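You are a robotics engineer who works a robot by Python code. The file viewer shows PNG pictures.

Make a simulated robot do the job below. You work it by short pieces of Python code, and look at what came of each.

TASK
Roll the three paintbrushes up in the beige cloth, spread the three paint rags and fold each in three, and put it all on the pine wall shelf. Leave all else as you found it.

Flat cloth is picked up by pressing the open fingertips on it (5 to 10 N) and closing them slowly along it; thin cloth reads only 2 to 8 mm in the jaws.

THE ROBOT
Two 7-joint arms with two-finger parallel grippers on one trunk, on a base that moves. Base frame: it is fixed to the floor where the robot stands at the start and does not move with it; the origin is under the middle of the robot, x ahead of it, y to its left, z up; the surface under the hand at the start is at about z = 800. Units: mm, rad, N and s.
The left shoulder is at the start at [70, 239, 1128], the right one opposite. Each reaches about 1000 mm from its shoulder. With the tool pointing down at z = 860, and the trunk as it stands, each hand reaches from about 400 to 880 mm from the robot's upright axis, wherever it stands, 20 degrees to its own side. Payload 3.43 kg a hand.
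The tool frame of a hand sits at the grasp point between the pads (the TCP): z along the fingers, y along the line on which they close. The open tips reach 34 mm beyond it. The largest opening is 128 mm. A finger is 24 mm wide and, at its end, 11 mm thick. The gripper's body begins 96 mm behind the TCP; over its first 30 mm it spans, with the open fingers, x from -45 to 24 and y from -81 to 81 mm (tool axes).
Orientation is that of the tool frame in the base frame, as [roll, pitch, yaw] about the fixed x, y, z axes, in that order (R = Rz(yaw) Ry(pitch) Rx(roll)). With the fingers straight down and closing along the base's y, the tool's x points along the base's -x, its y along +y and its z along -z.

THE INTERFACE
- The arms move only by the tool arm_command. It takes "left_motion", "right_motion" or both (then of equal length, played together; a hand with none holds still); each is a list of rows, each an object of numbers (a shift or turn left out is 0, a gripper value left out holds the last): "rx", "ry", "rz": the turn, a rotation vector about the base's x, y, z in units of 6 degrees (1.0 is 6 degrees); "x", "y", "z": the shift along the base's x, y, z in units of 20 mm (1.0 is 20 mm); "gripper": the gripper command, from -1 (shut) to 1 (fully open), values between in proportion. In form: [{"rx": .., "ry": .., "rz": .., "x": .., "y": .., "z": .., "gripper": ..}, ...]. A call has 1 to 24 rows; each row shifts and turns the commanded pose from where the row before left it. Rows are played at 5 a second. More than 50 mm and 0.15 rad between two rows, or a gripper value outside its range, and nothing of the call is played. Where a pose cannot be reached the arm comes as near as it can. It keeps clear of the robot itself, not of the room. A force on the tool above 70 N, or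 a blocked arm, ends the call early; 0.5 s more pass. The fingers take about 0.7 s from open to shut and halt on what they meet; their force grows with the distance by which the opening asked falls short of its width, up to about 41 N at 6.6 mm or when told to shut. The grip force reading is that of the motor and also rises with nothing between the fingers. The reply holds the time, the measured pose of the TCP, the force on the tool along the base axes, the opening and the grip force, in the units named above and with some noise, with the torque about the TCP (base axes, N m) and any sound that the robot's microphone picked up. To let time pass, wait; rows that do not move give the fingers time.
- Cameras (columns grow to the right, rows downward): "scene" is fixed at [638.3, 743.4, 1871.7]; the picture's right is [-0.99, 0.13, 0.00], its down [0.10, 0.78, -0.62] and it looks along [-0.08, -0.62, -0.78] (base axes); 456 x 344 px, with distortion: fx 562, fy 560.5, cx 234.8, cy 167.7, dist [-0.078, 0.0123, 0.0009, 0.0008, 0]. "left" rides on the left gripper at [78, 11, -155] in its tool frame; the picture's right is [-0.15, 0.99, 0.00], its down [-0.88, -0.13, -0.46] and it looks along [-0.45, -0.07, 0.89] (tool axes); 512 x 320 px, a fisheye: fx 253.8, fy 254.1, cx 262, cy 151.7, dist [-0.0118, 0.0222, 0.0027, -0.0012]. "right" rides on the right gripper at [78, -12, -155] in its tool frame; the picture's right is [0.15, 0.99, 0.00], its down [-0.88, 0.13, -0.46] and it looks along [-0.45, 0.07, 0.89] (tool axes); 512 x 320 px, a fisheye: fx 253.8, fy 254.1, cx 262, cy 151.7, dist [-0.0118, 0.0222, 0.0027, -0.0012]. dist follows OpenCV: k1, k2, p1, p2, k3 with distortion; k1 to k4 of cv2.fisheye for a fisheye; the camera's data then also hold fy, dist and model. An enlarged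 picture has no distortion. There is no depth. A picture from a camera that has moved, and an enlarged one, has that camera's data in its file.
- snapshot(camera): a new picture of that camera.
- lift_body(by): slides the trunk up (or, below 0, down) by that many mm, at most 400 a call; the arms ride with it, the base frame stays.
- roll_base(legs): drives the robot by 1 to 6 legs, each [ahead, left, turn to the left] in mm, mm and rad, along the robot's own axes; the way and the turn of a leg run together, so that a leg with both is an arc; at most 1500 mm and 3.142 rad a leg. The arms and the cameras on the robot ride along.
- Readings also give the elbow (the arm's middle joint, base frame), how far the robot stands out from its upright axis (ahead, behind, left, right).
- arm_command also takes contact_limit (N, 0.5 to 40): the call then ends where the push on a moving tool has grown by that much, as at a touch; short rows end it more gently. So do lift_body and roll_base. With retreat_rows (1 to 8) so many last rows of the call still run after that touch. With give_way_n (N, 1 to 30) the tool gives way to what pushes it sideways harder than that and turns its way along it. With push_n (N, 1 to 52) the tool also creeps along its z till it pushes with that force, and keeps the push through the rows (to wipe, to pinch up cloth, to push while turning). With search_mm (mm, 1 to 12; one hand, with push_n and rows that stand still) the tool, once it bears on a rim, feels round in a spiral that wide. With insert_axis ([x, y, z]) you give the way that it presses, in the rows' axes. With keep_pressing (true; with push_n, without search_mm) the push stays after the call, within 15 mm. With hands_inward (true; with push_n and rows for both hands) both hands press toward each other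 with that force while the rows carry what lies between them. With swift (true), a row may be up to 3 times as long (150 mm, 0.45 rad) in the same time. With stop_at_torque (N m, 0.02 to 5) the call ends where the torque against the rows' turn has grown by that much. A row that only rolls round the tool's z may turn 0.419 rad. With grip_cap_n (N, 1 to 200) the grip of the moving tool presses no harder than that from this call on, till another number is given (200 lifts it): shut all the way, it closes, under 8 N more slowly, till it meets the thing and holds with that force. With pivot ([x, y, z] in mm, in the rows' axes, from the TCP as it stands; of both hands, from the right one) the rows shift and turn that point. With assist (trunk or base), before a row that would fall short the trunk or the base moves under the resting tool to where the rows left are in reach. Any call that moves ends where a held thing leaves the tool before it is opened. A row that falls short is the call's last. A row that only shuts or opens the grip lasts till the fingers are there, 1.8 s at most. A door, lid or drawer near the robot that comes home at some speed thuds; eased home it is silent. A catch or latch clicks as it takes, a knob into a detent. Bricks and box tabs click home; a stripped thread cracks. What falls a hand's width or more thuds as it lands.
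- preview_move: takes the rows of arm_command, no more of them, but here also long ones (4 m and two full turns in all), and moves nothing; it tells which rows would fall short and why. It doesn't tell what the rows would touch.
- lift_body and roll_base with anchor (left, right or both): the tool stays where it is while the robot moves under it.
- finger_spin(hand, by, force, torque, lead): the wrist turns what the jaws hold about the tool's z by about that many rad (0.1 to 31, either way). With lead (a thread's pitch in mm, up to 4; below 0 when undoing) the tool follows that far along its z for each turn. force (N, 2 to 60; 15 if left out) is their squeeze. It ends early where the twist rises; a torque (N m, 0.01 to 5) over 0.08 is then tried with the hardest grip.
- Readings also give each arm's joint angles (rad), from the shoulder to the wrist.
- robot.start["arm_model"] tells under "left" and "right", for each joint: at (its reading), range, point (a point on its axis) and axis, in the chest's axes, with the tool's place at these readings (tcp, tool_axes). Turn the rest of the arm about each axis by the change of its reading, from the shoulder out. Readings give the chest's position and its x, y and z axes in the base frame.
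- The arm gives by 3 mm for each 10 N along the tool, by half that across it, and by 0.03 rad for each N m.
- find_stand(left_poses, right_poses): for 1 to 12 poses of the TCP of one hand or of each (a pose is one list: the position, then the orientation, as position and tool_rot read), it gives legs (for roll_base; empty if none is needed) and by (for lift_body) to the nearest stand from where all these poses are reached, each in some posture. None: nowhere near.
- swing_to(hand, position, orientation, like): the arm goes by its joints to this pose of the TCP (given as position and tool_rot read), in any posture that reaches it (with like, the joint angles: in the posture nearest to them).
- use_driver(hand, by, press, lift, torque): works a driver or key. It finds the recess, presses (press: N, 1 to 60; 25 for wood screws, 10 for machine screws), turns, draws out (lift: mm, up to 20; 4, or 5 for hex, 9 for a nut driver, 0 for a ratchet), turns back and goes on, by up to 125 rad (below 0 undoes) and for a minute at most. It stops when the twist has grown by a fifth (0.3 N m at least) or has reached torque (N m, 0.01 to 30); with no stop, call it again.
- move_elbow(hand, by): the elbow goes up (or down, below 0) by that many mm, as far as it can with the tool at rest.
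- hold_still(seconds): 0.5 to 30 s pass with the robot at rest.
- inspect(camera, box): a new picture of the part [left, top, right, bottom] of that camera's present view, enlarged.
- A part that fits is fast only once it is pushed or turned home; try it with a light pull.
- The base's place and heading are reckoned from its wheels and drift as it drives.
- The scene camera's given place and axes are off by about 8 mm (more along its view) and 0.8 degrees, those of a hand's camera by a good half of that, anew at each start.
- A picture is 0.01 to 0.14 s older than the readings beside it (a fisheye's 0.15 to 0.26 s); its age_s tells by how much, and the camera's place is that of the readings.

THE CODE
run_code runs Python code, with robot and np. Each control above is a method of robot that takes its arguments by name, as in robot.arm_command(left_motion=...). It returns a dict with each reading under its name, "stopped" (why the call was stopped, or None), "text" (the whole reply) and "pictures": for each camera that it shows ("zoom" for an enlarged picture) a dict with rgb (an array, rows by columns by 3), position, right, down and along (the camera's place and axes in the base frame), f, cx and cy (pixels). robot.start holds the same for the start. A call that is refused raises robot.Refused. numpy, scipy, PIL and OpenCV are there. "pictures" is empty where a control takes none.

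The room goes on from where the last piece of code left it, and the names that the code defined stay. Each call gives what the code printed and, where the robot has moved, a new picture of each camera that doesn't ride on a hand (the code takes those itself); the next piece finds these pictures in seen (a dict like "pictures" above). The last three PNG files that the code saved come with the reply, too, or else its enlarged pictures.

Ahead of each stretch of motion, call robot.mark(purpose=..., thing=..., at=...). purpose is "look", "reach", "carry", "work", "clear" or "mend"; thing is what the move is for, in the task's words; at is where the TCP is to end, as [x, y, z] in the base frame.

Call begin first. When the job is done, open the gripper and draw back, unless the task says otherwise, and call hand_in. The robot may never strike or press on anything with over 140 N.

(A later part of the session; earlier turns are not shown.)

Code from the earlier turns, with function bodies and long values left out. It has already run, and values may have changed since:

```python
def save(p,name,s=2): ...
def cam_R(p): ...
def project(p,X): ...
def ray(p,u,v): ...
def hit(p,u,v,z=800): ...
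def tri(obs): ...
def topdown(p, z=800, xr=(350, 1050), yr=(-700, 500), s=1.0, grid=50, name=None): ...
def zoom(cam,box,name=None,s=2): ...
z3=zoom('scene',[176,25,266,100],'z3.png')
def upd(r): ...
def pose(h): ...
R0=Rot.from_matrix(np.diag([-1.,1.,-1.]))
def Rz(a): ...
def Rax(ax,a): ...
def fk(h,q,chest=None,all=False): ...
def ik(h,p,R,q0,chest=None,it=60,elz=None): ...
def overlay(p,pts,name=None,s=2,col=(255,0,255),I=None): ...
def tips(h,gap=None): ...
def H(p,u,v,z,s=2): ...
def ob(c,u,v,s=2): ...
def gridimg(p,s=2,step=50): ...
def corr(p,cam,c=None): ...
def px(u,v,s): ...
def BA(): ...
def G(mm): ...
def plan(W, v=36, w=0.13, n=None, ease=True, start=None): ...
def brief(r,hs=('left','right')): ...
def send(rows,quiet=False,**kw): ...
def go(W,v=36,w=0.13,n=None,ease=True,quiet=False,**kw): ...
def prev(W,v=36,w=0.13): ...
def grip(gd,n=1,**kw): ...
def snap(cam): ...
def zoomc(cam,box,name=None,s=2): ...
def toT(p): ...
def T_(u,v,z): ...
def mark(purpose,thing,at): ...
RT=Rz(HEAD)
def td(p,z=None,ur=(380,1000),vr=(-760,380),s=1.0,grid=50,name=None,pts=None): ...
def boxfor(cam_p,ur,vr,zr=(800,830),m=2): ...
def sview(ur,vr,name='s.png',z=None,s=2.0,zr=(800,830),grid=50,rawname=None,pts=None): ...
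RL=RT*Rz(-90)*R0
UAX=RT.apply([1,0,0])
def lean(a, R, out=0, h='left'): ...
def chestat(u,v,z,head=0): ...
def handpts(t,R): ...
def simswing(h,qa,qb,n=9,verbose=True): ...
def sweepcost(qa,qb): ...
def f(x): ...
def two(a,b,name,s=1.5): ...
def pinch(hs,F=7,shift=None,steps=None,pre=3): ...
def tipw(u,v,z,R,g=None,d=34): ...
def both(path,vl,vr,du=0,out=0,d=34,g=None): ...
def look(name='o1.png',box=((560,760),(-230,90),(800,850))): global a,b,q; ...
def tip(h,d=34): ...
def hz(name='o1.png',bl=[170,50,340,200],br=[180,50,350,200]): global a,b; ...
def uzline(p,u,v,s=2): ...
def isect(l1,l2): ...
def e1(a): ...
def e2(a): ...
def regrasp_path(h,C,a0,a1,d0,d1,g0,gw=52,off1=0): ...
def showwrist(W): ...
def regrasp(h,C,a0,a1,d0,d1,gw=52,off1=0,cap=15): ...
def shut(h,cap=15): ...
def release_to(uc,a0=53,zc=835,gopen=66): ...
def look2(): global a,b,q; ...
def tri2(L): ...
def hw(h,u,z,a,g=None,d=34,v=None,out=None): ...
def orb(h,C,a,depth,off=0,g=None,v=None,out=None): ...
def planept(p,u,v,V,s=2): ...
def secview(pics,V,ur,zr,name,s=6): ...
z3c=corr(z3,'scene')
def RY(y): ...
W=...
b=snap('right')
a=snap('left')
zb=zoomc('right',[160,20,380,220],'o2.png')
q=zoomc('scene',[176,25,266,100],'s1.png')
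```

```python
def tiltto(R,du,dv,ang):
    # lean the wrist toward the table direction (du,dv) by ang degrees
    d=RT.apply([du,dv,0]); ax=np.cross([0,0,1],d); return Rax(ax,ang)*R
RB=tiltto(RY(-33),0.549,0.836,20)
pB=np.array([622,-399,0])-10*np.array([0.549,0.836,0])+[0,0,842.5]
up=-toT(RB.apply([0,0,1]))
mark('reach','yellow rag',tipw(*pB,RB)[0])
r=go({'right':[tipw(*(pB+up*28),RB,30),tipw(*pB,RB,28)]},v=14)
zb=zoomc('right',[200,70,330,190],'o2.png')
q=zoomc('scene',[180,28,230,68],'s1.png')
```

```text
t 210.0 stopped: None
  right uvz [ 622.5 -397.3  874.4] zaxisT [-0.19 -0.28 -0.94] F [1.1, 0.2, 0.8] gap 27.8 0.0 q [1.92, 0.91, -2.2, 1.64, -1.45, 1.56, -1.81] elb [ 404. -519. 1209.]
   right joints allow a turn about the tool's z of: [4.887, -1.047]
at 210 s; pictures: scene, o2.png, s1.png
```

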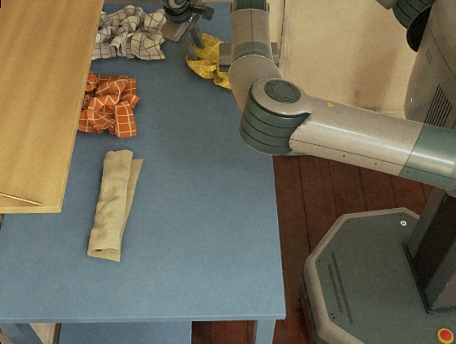

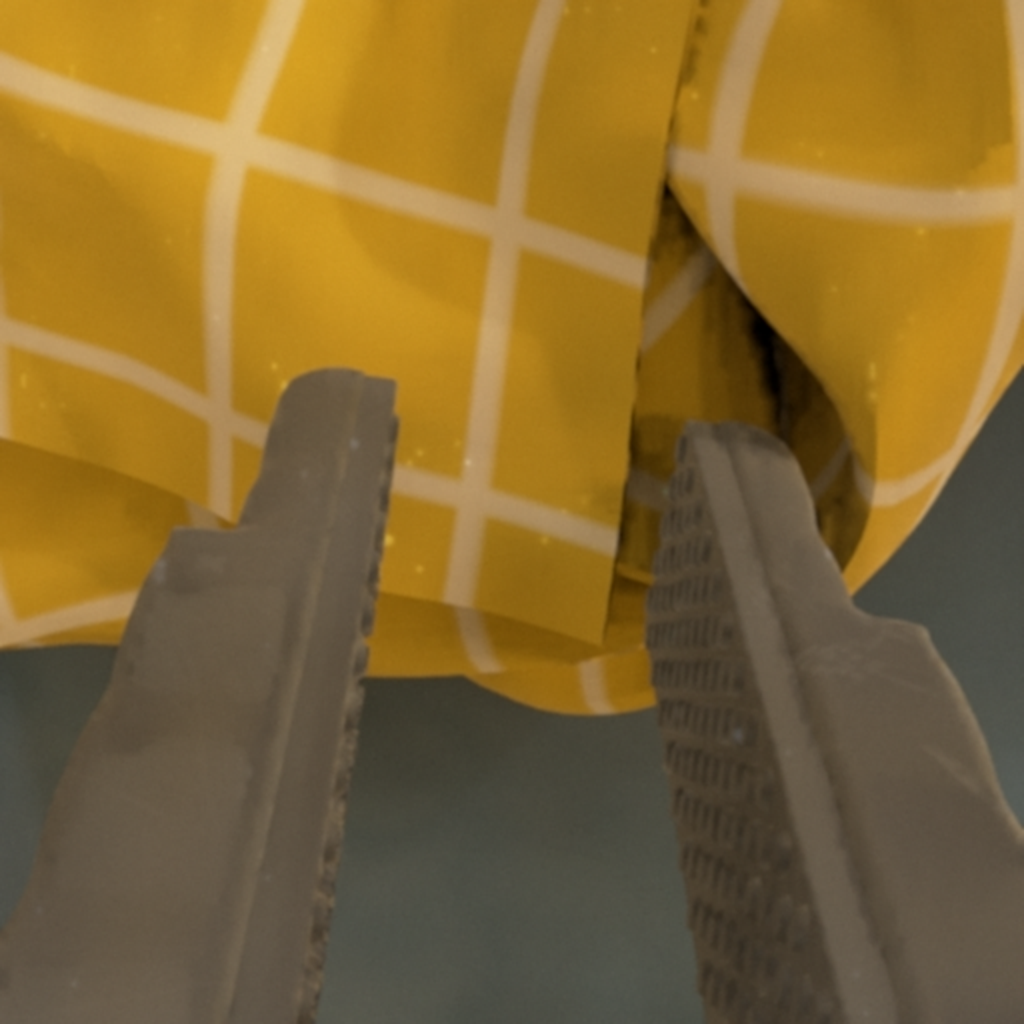

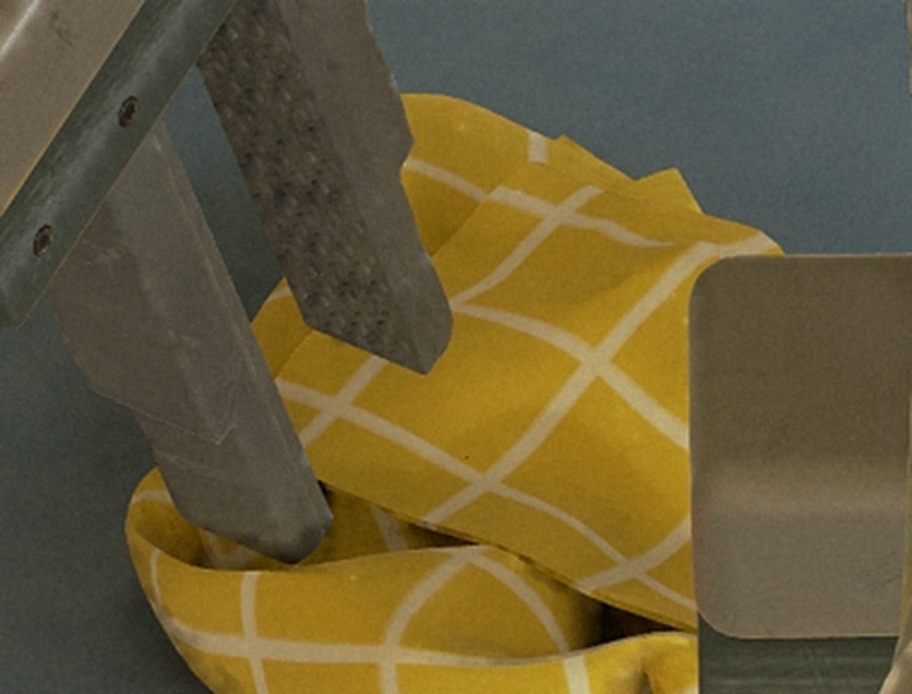

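```python
r=send({'right':[dict(gripper=G(15)),dict(gripper=-1),dict(gripper=-1)]},grip_cap_n=25)
zb=zoomc('right',[200,70,330,190],'o1.png')
r=go({'right':[tipw(*(pB+[0,-4,38]),RB)]},v=14)
zb=zoomc('right',[180,50,350,210],'o2.png')
q=zoomc('scene',[170,8,240,78],'s1.png')
```

```text
t 212.4 stopped: None
  right uvz [ 622.3 -397.3  875. ] zaxisT [-0.19 -0.29 -0.94] F [1.4, 0.0, 1.0] gap 1.8 25.0 q [1.93, 0.91, -2.2, 1.64, -1.46, 1.56, -1.81] elb [ 404. -519. 1209.]
   right joints allow a turn about the tool's z of: [4.887, -1.047]
t 213.8 stopped: None
  right uvz [ 623.  -401.1  912.3] zaxisT [-0.19 -0.29 -0.94] F [1.2, -0.2, 1.1] gap 1.8 25.0 q [1.98, 0.92, -2.17, 1.64, -1.43, 1.63, -1.83] elb [ 396. -523. 1223.]
   right joints allow a turn about the tool's z of: [4.887, -1.047]
at 214 s; pictures: scene, o1.png, o2.png, s1.png
```

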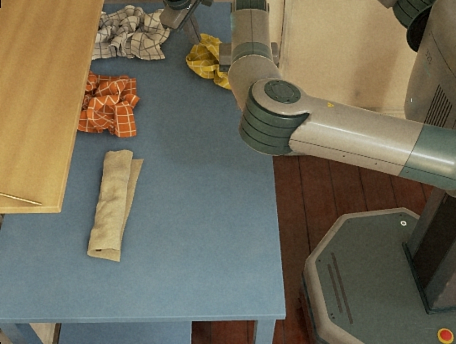

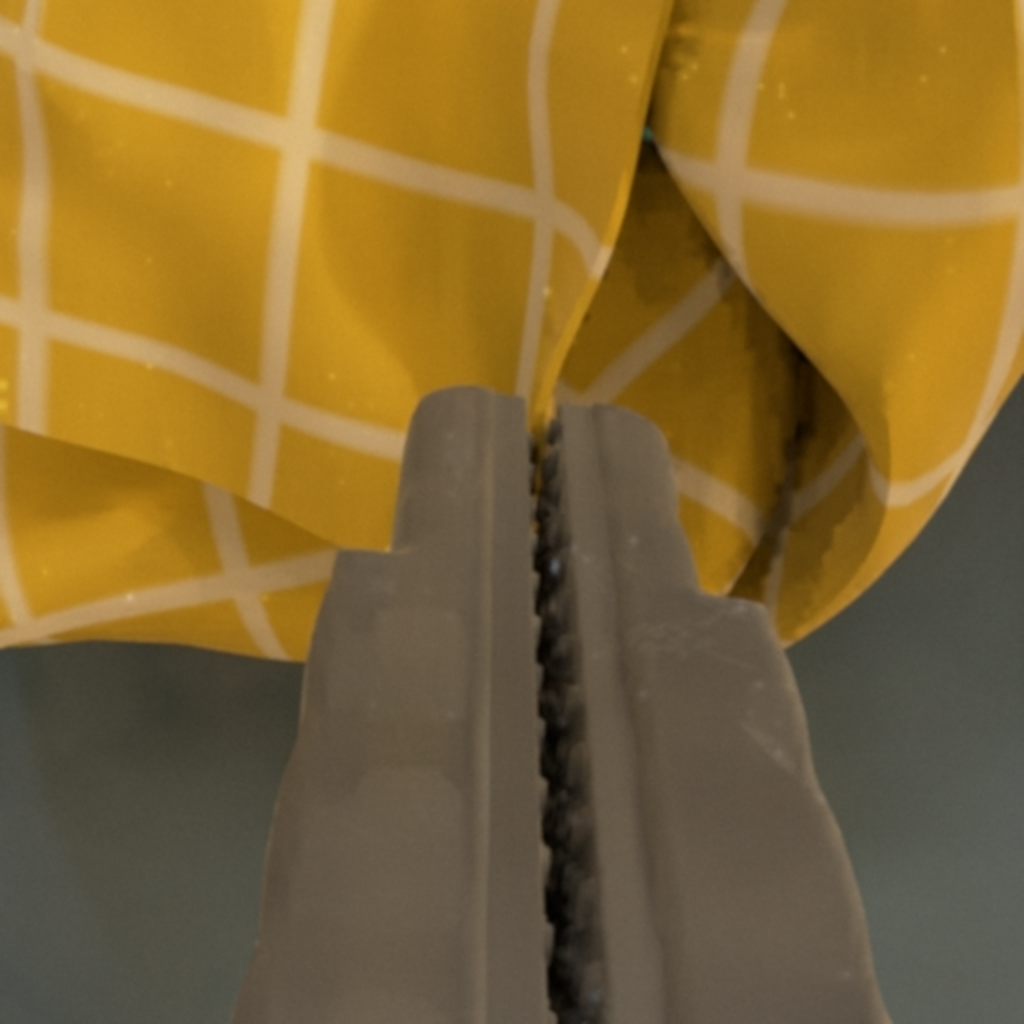

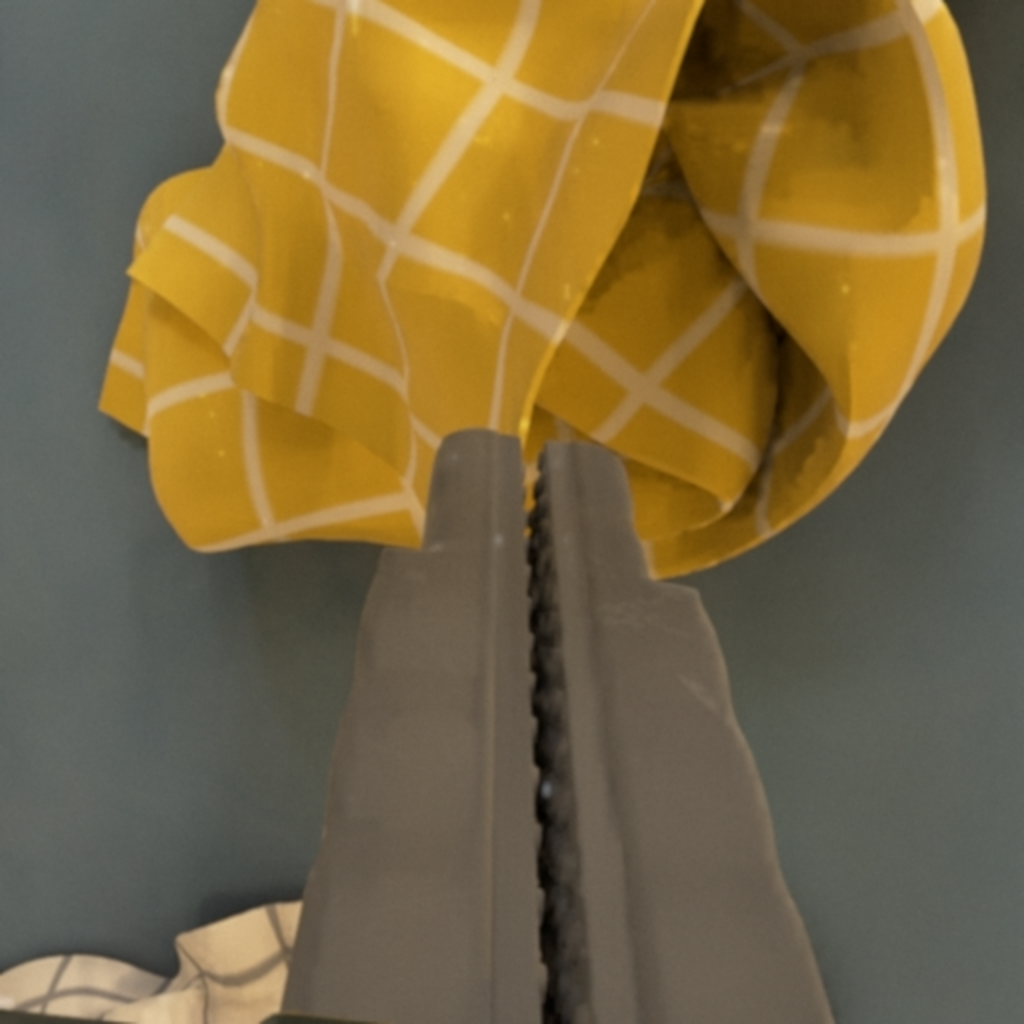

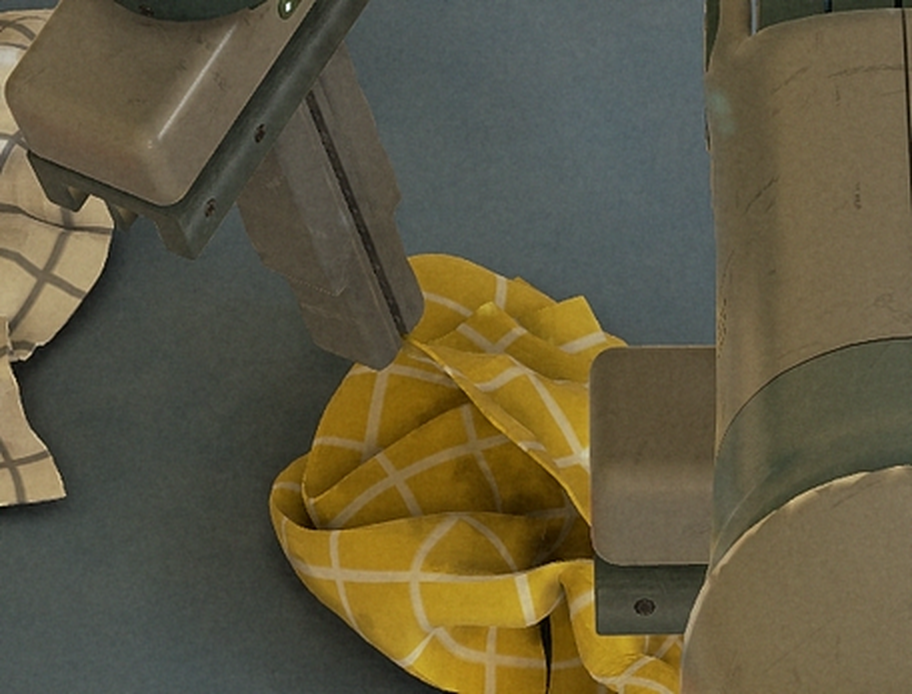

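```python
mark('reach','yellow rag',T_(478,-298,836))
W={'right':[tipw(616,-408,882,RY(-80))],'left':[tipw(478,-292,858,RL,28)]}
prev(W)
r=go(W,v=30)
za=zoomc('left',[170,40,350,210],'o1.png')
td(za,803,(430,540),(-350,-240),6,10,'o2.png')
```

```text
left hand would fall short: row 5, 6, 7 (row 5: joint 2 at its end (1 is at the shoulder); short by 4.0 mm and 0.0 rad; no clear posture reaches the last pose from here; it does with the base -71.0 mm ahead and -71.0 to the left; it does with the tool turned by [-0.209, -0.157, 0.0] rad about the base axes; with assist the robot looks for a place from which the rows are in reach)
t 216.7 stopped: None
  right uvz [ 617.3 -407.3  915.4] zaxisT [-0.05 -0.03 -1.  ] F [1.0, -0.1, 0.9] gap 1.8 25.2 q [2.04, 1.1, -2.15, 1.71, -1.38, 1.44, -1.24] elb [ 342. -573. 1210.]
  left uvz [ 481.5 -247.5  902.8] zaxisT [ 0.  0. -1.] F [0.3, 0.2, 0.1] gap 27.3 0.0 q [1.6, -0.4, -1.56, 1.28, 1.58, -1.58, -0.01] elb [ 444.   91. 1137.]
   left hand out of reach, approached as far as the arm can: row 7 (row 7: joint 2 at its end (1 is at the shoulder); short by 19.0 mm and 0.0 rad) | left joints allow a turn about the tool's z of: [2.967, -2.967] | right joints allow a turn about the tool's z of: [4.189, -1.745]
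at 217 s; pictures: scene, o1.png, o2.png
```

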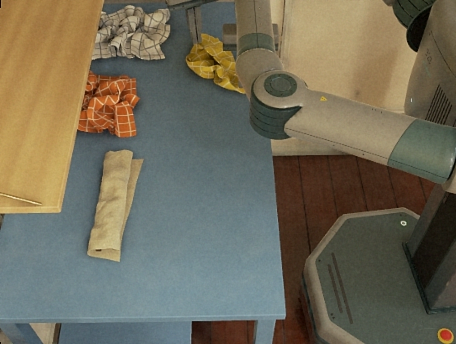

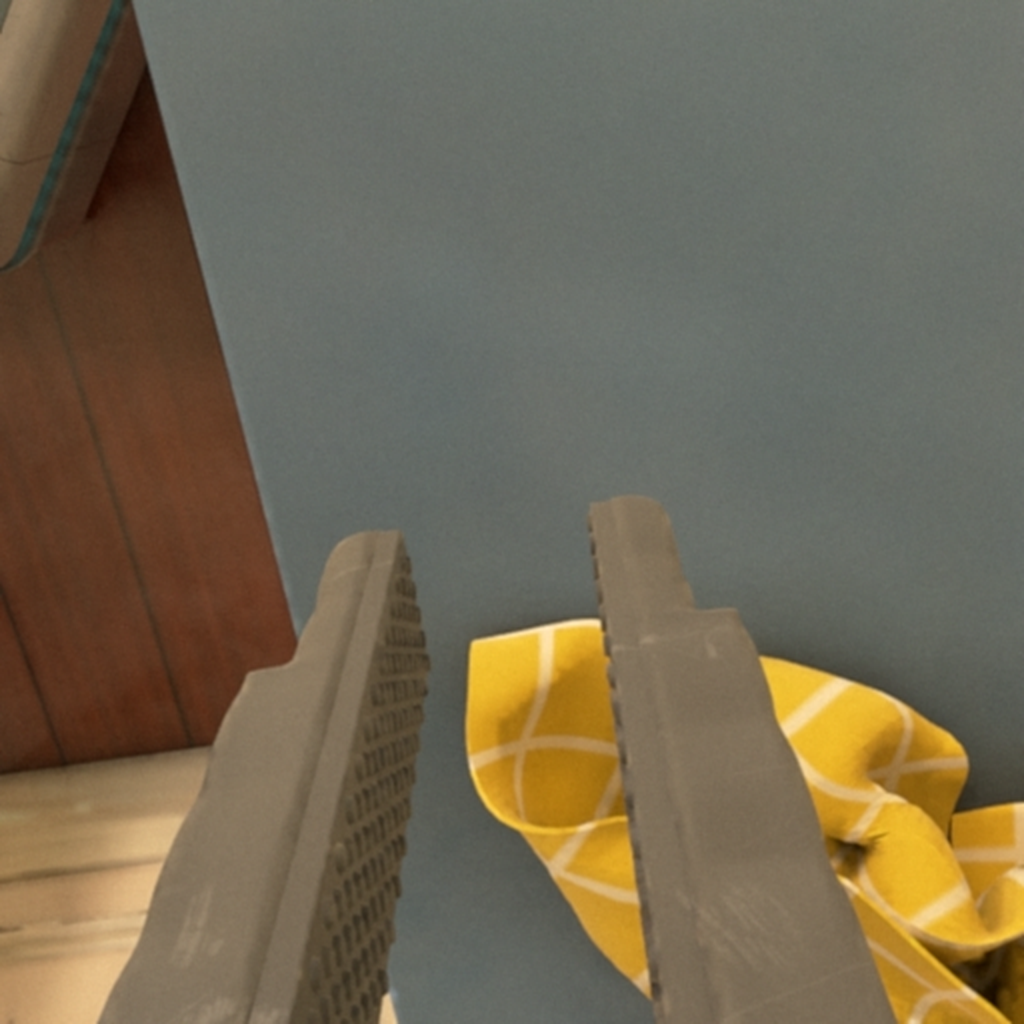

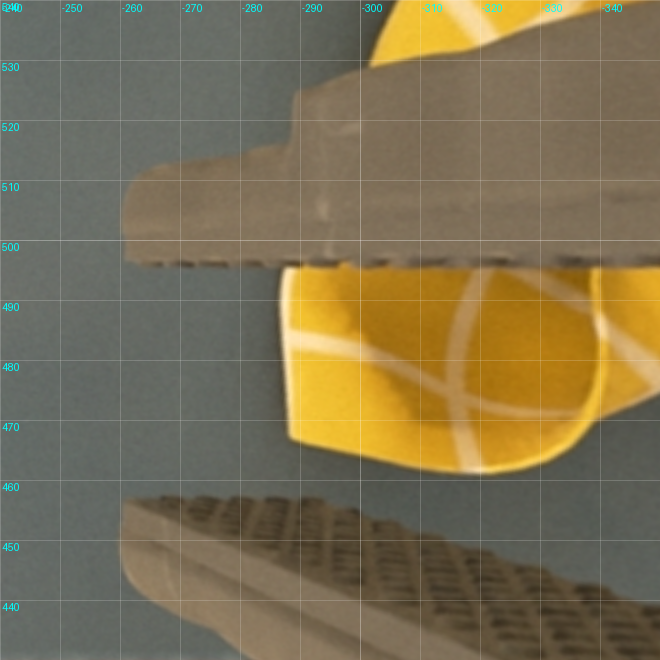

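```python
def go(W,v=36,w=0.13,n=None,ease=True,quiet=False,check=True,**kw):
    rows,traj=plan(W,v,w,n,ease)
    if check:
        N=len(list(rows.values())[0])
        rw=rows if N<=24 else plan(W,49,0.148,ease=False)[0]
        if len(list(rw.values())[0])>24:
            k=int(np.ceil(N/24)); rw={}
            for h,(ps,Rs,gs) in traj.items():
                ix=list(range(0,N,k))+[N]; L=[]
                for i,j in zip(ix[:-1],ix[1:]):
                    d=(ps[j]-ps[i])/20; rv=np.degrees((Rs[j]*Rs[i].inv()).as_rotvec())/6
                    L.append(dict(x=float(d[0]),y=float(d[1]),z=float(d[2]),rx=float(rv[0]),ry=float(rv[1]),rz=float(rv[2])))
                rw[h]=L
        t=robot.preview_move(**{h+'_motion':rw[h] for h in rw})['text']
        if 'every row is in reach' not in t: raise RuntimeError('not moved: '+t)
    return send(rows,quiet,**kw)
RA=lean(0,RL,18,'left')
r=go({'left':[tipw(479,-290,832,RA,28),tipw(478,-302,806,RA,28)]},v=16)
za=zoomc('left',[190,70,320,190],'o1.png')
```

```text
t 218.5 stopped: None
  left uvz [ 477.8 -290.7  838.3] zaxisT [ 0.   -0.31 -0.95] F [0.0, 0.2, -0.4] gap 27.3 0.1 q [1.41, -0.33, -1.57, 1.38, 1.4, -1.28, 0.03] elb [ 449.  122. 1063.]
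   left joints allow a turn about the tool's z of: [2.967, -2.967]
at 219 s; pictures: scene, o1.png
```

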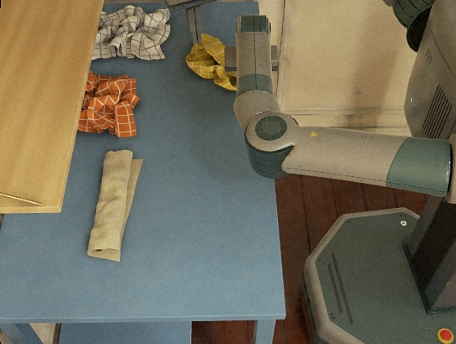

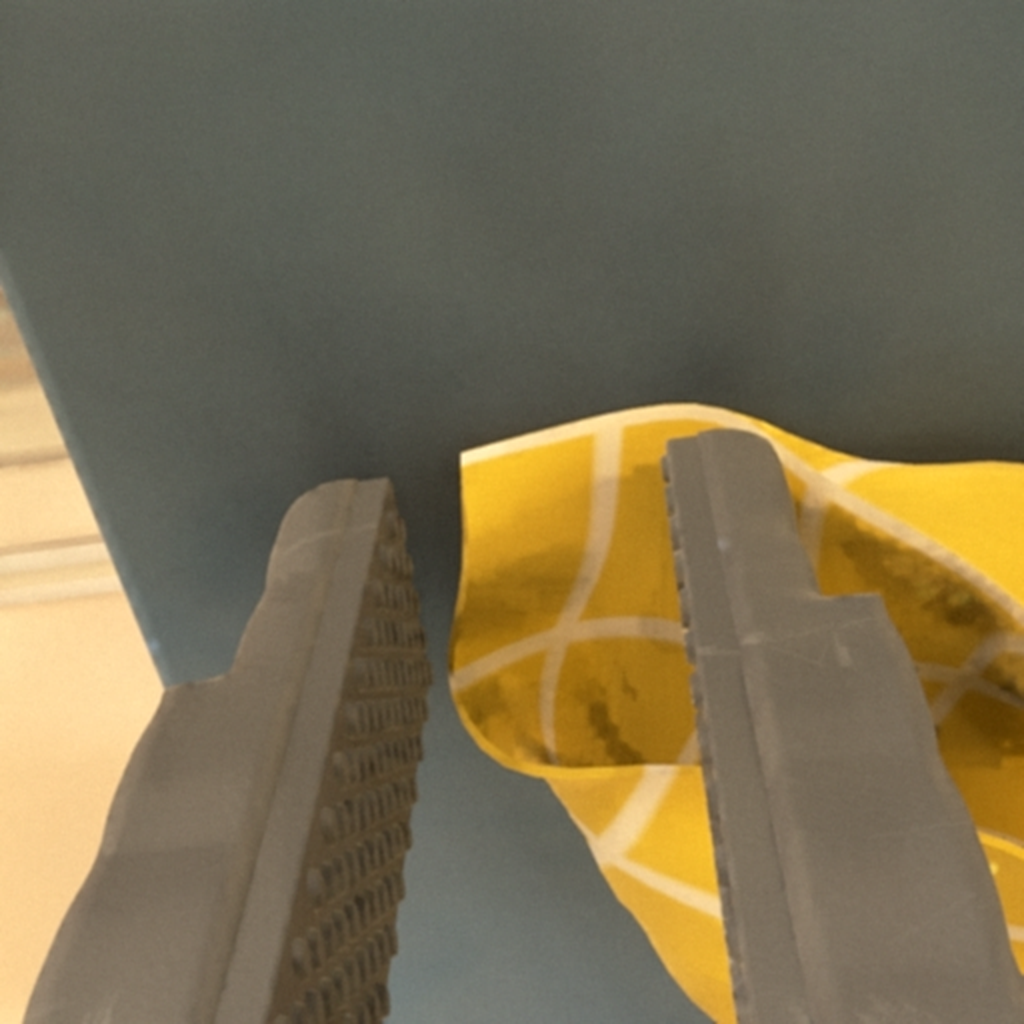

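```python
r=pinch(['left'],F=5,shift={'left':0.35*UAX},pre=2)
print(tip('left'))
za=zoomc('left',[190,70,320,190],'o1.png')
```

```text
t 220.8 stopped: None
  left uvz [ 481.8 -291.7  837.8] zaxisT [ 0.   -0.31 -0.95] F [-1.5, 1.0, 4.9] gap 2.1 8.6 q [1.4, -0.33, -1.57, 1.36, 1.4, -1.28, 0.01] elb [ 448.  121. 1062.]
   left joints allow a turn about the tool's z of: [2.967, -2.967]
[ 481.9  -302.29  805.48]
at 221 s; pictures: scene, o1.png
```

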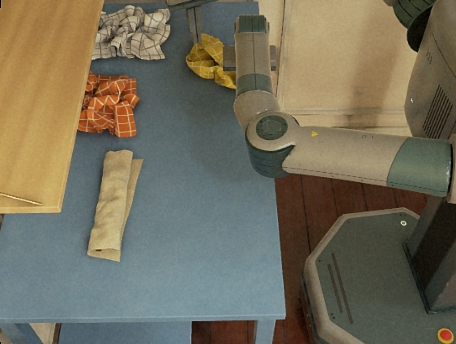

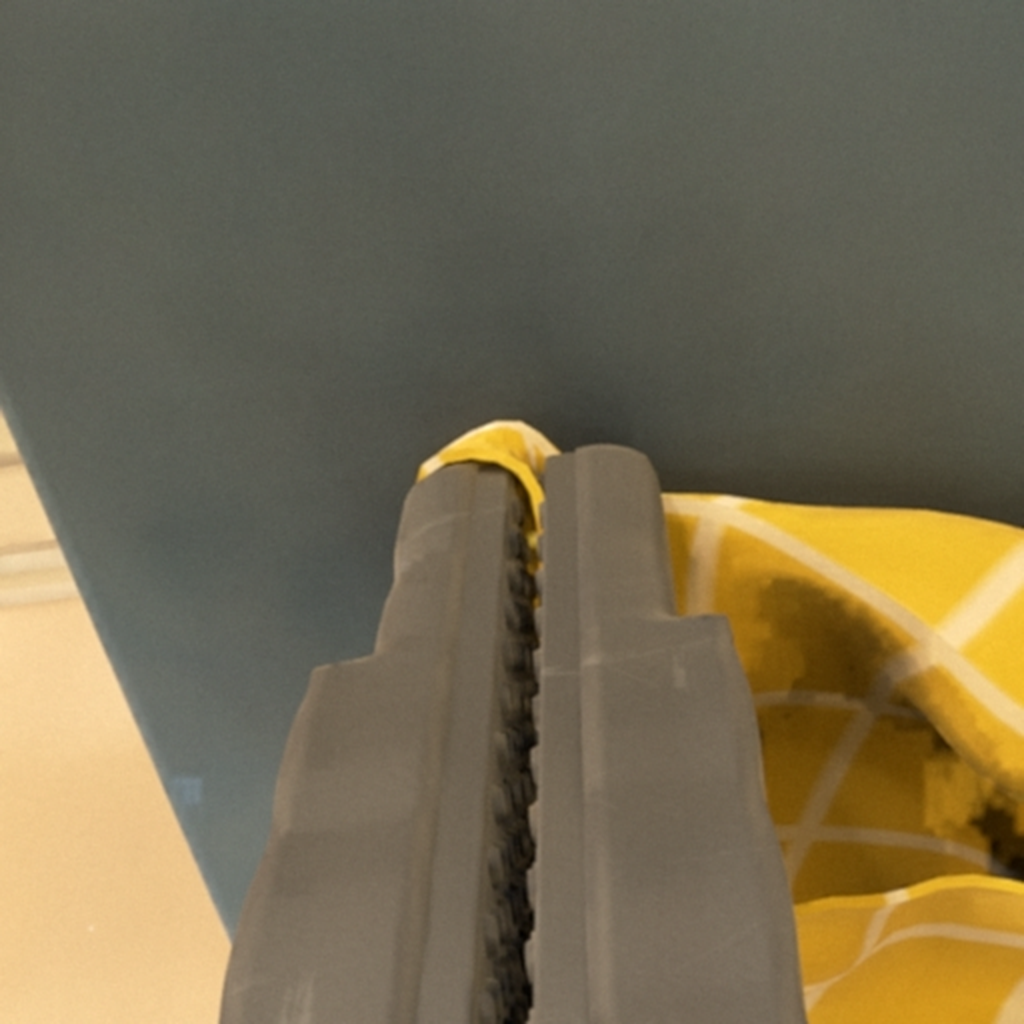

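```python
mark('work','yellow rag',T_(500,-60,1110))
W={'left':[tipw(486,-285,850,lean(2,RL,15)),tipw(510,-190,970,lean(15,RL,6)),tipw(540,-30,1090,lean(30,RL,0))],
   'right':[tipw(608,-410,900,RY(-84)),tipw(565,-380,985,lean(15,RL)),tipw(540,-238,1090,lean(30,RL))]}
r=go(W,v=36,grip_cap_n=25)
a=snap('left'); b=snap('right'); two(a,b,'o1.png',2)
q=zoomc('scene',[140,0,340,150],'s1.png')
```

```text
t 224.2 stopped: None
  left uvz [ 524.6  -30.3 1117.2] zaxisT [ 0.5   0.   -0.87] F [-2.2, -2.2, -1.2] gap 2.1 24.7 q [1.94, 0.11, -1.39, 1.94, 1.48, -1.72, 0.13] elb [ 436.  306. 1289.]
  right uvz [ 522.9 -238.4 1119.3] zaxisT [ 0.5   0.   -0.87] F [-0.2, 2.2, 0.5] gap 1.8 25.2 q [2.42, 1.03, -1.9, 2.35, -1.5, 1.48, -0.18] elb [ 306. -560. 1306.]
   left joints allow a turn about the tool's z of: [3.142, -2.793] | right joints allow a turn about the tool's z of: [3.142, -2.793]
at 225 s; pictures: scene, o1.png, s1.png
```

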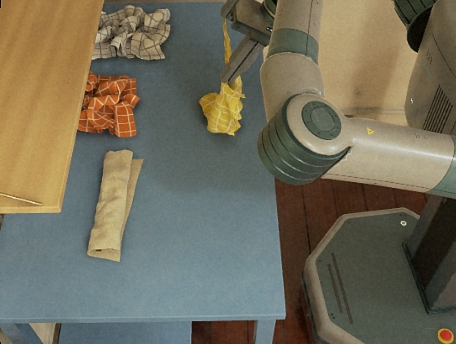

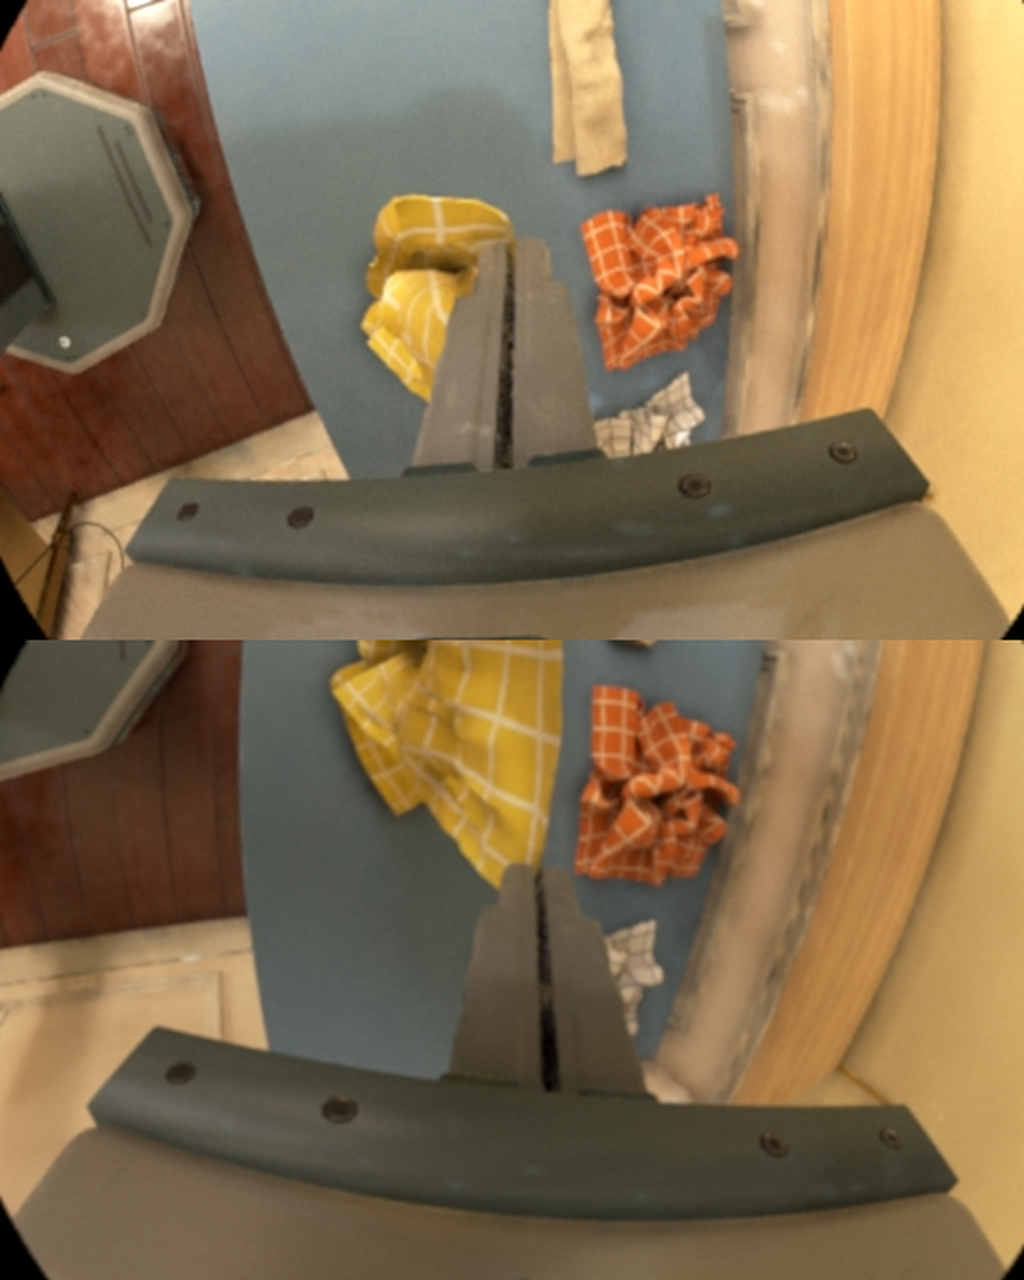

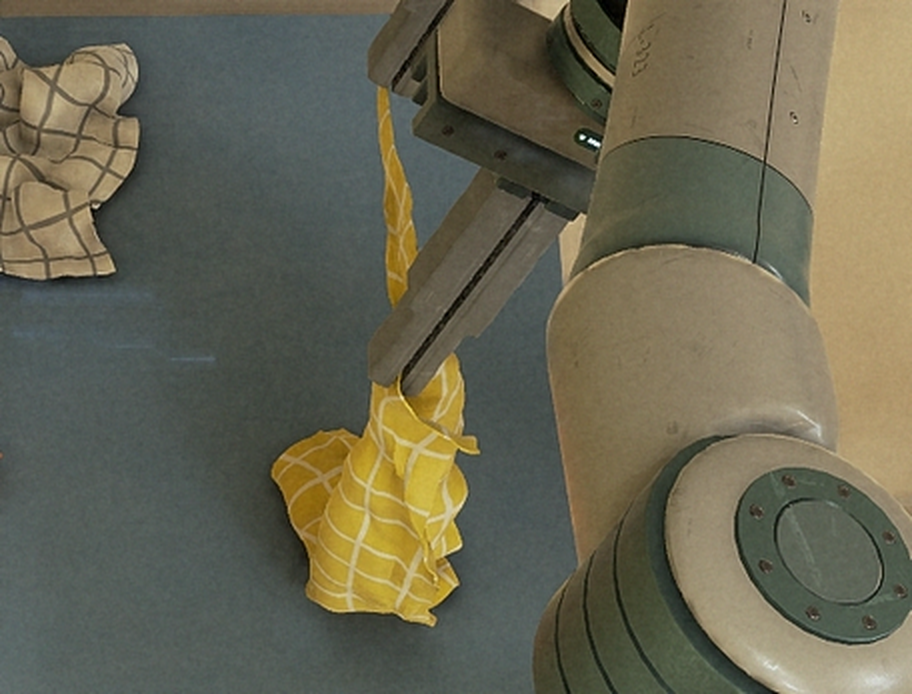

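```python
q=zoomc('scene',[190,68,260,142],'s1.png')
za=zoomc('left',[160,70,290,210],'o1.png')
zb=zoomc('right',[140,0,310,140],'o2.png')
```

```text
at 225 s; pictures: s1.png, o1.png, o2.png
```

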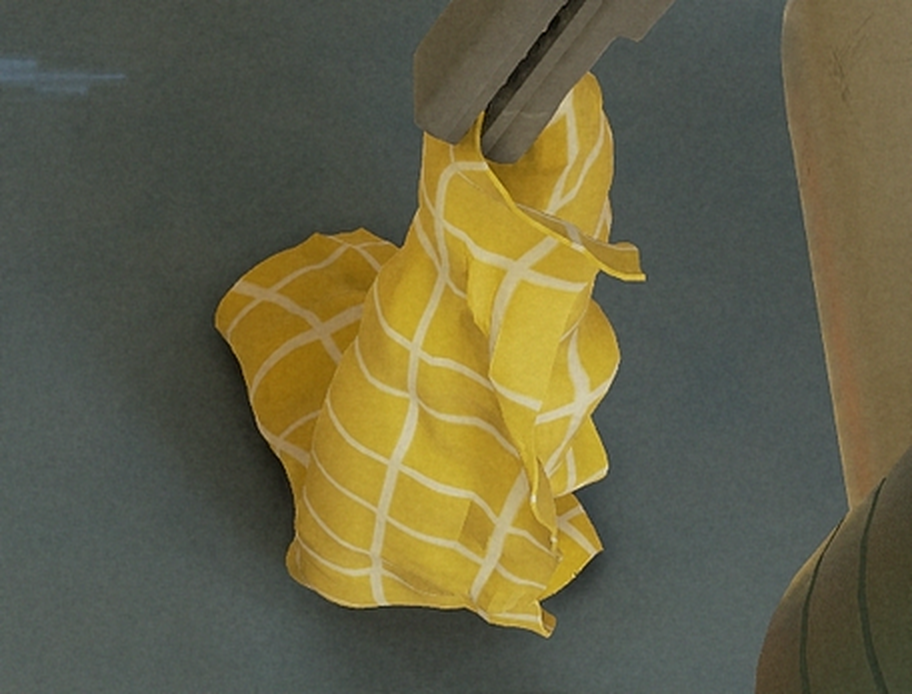

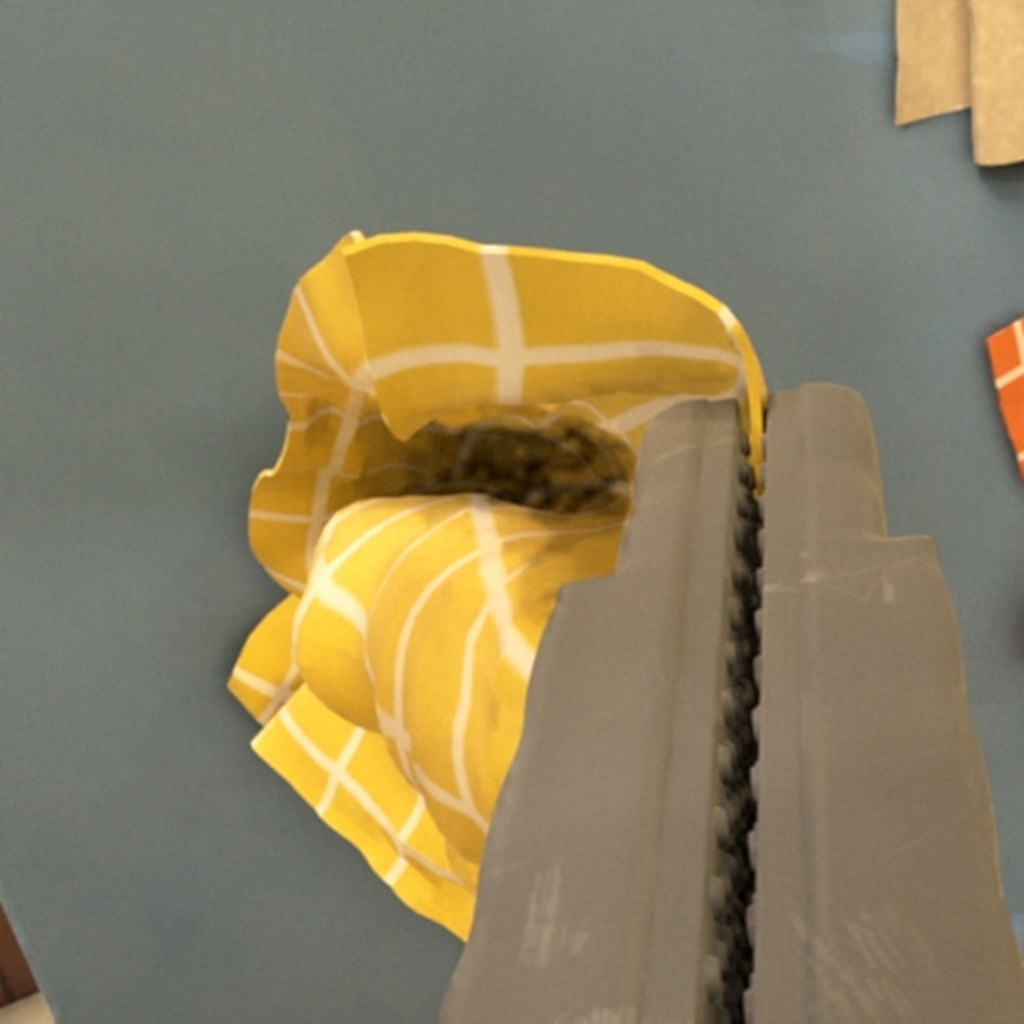

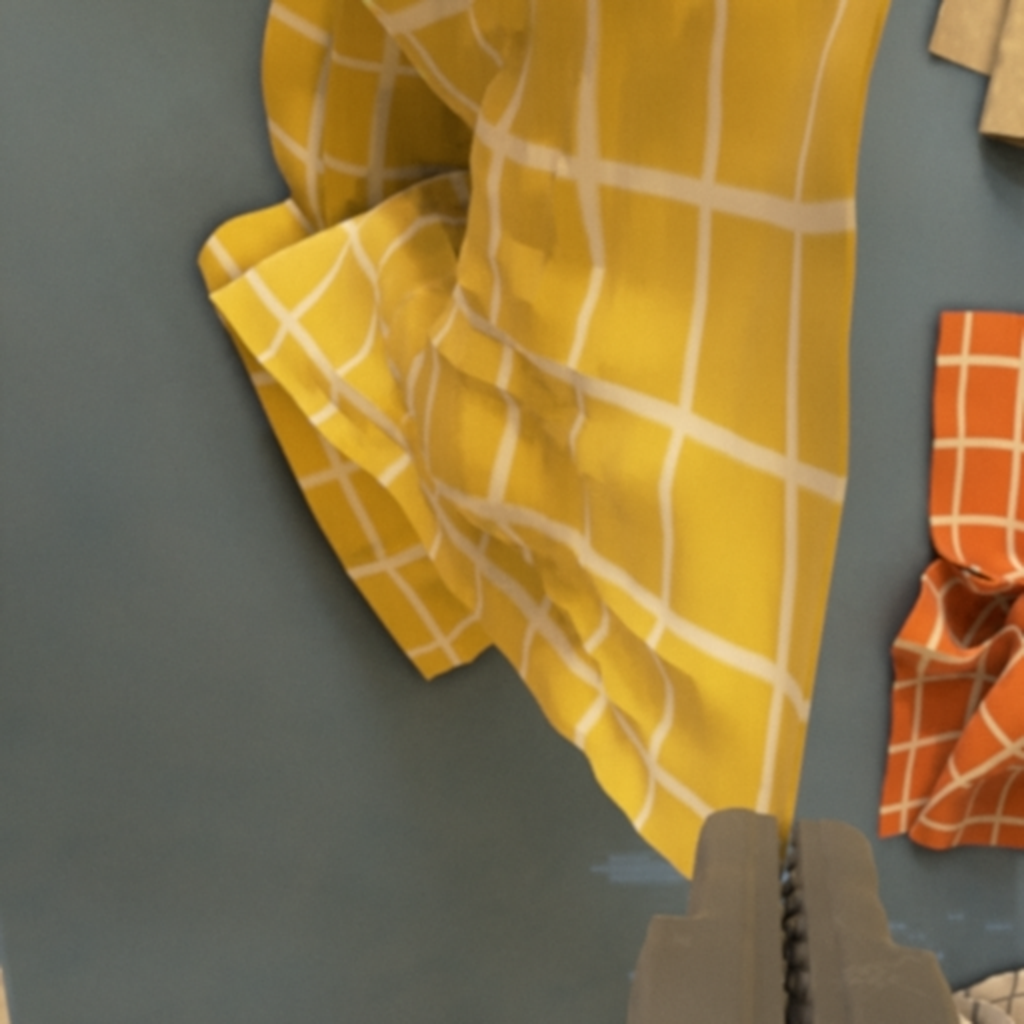

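```python
r=upd(robot.lift_body(by=80)); 
W={'left':[tipw(480,255,1175,lean(25,RL,0))],'right':[tipw(480,47,1175,lean(25,RL))]}
r=go(W,v=36)
r=upd(robot.hold_still(seconds=1.0)); brief(r)
a=snap('left'); b=snap('right'); two(a,b,'o1.png',2)
q=zoomc('scene',[170,120,330,300],'s1.png')
```

```text
t 229.9 stopped: None
  left uvz [ 465.1  255.2 1206.3] zaxisT [ 0.43  0.   -0.9 ] F [-1.6, -1.8, -0.9] gap 2.1 25.0 q [1.91, 0.83, -1.25, 2.3, 1.69, -1.75, -0.19] elb [ 300.  570. 1322.]
  right uvz [ 464.8   47.5 1206.2] zaxisT [ 0.43 -0.   -0.9 ] F [0.2, 2.1, 0.8] gap 1.8 24.9 q [2.38, 0.26, -1.76, 2.12, -1.3, 1.37, 0.32] elb [ 400. -277. 1508.]
   left joints allow a turn about the tool's z of: [2.793, -3.142] | right joints allow a turn about the tool's z of: [3.142, -3.316]
t 230.9 stopped: None
  left uvz [ 465.1  255.4 1206.3] zaxisT [ 0.43  0.   -0.9 ] F [-1.6, -1.5, -1.1] gap 2.1 24.9 q [1.91, 0.83, -1.25, 2.3, 1.69, -1.75, -0.19] elb [ 300.  570. 1322.]
  right uvz [ 464.8   47.8 1206.2] zaxisT [ 0.43 -0.   -0.9 ] F [-0.1, 2.0, 0.9] gap 1.8 25.3 q [2.38, 0.26, -1.76, 2.12, -1.3, 1.37, 0.32] elb [ 400. -277. 1508.]
at 231 s; pictures: scene, o1.png, s1.png
```

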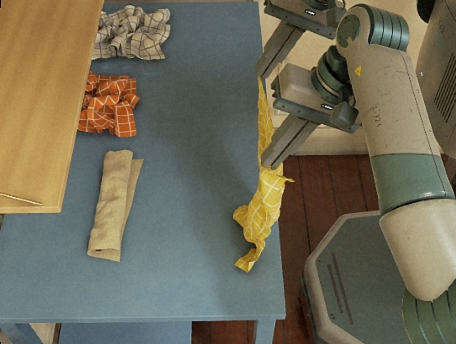

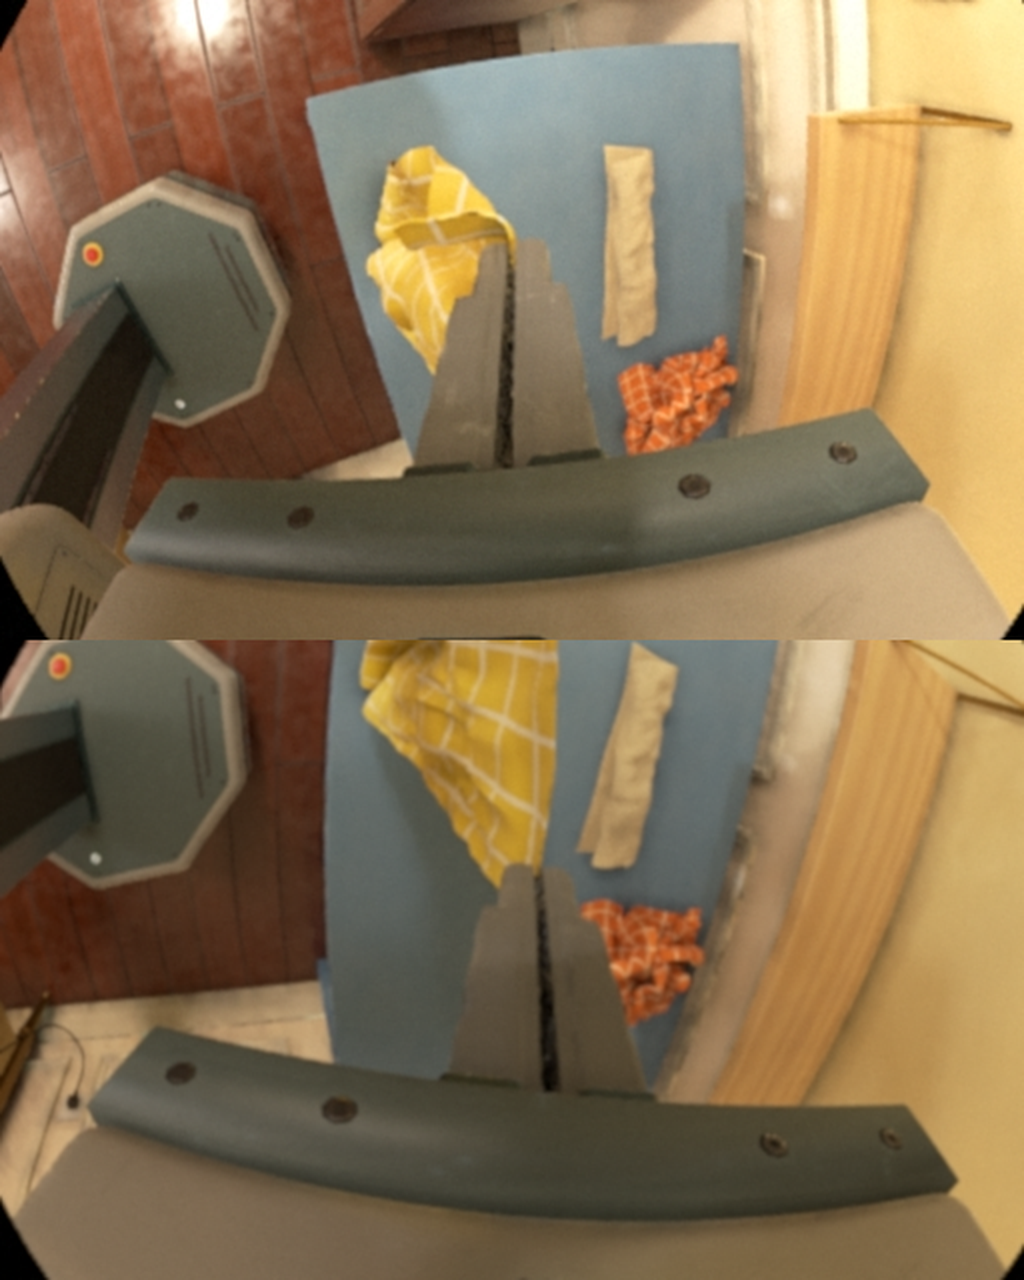

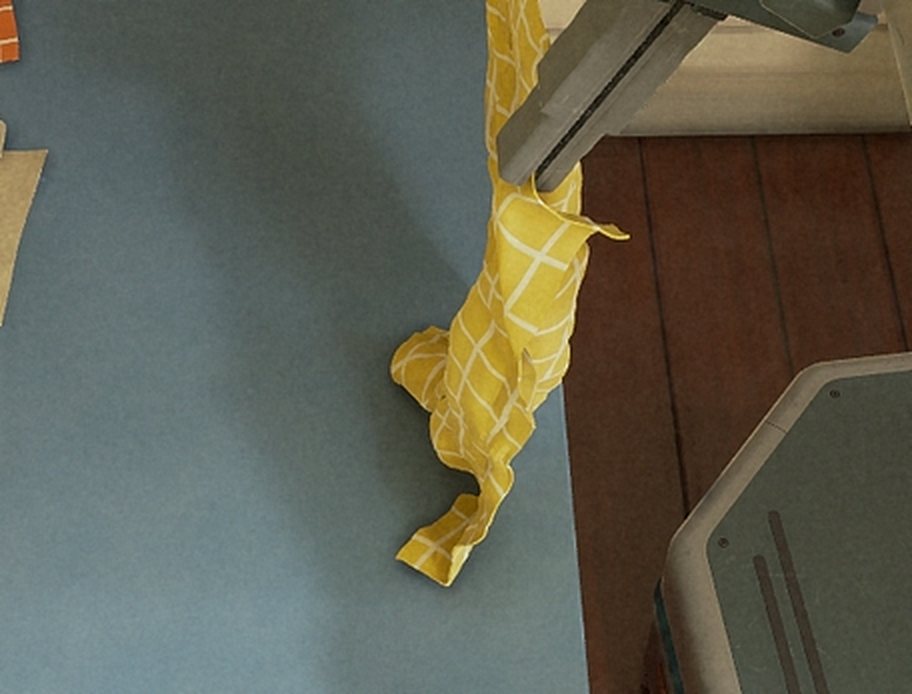

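```python
q=zoomc('scene',[220,195,290,280],'s1.png')
za=zoomc('left',[170,55,280,195],'o1.png')
zb=zoomc('right',[160,0,290,130],'o2.png')
```

```text
at 231 s; pictures: s1.png, o1.png, o2.png
```

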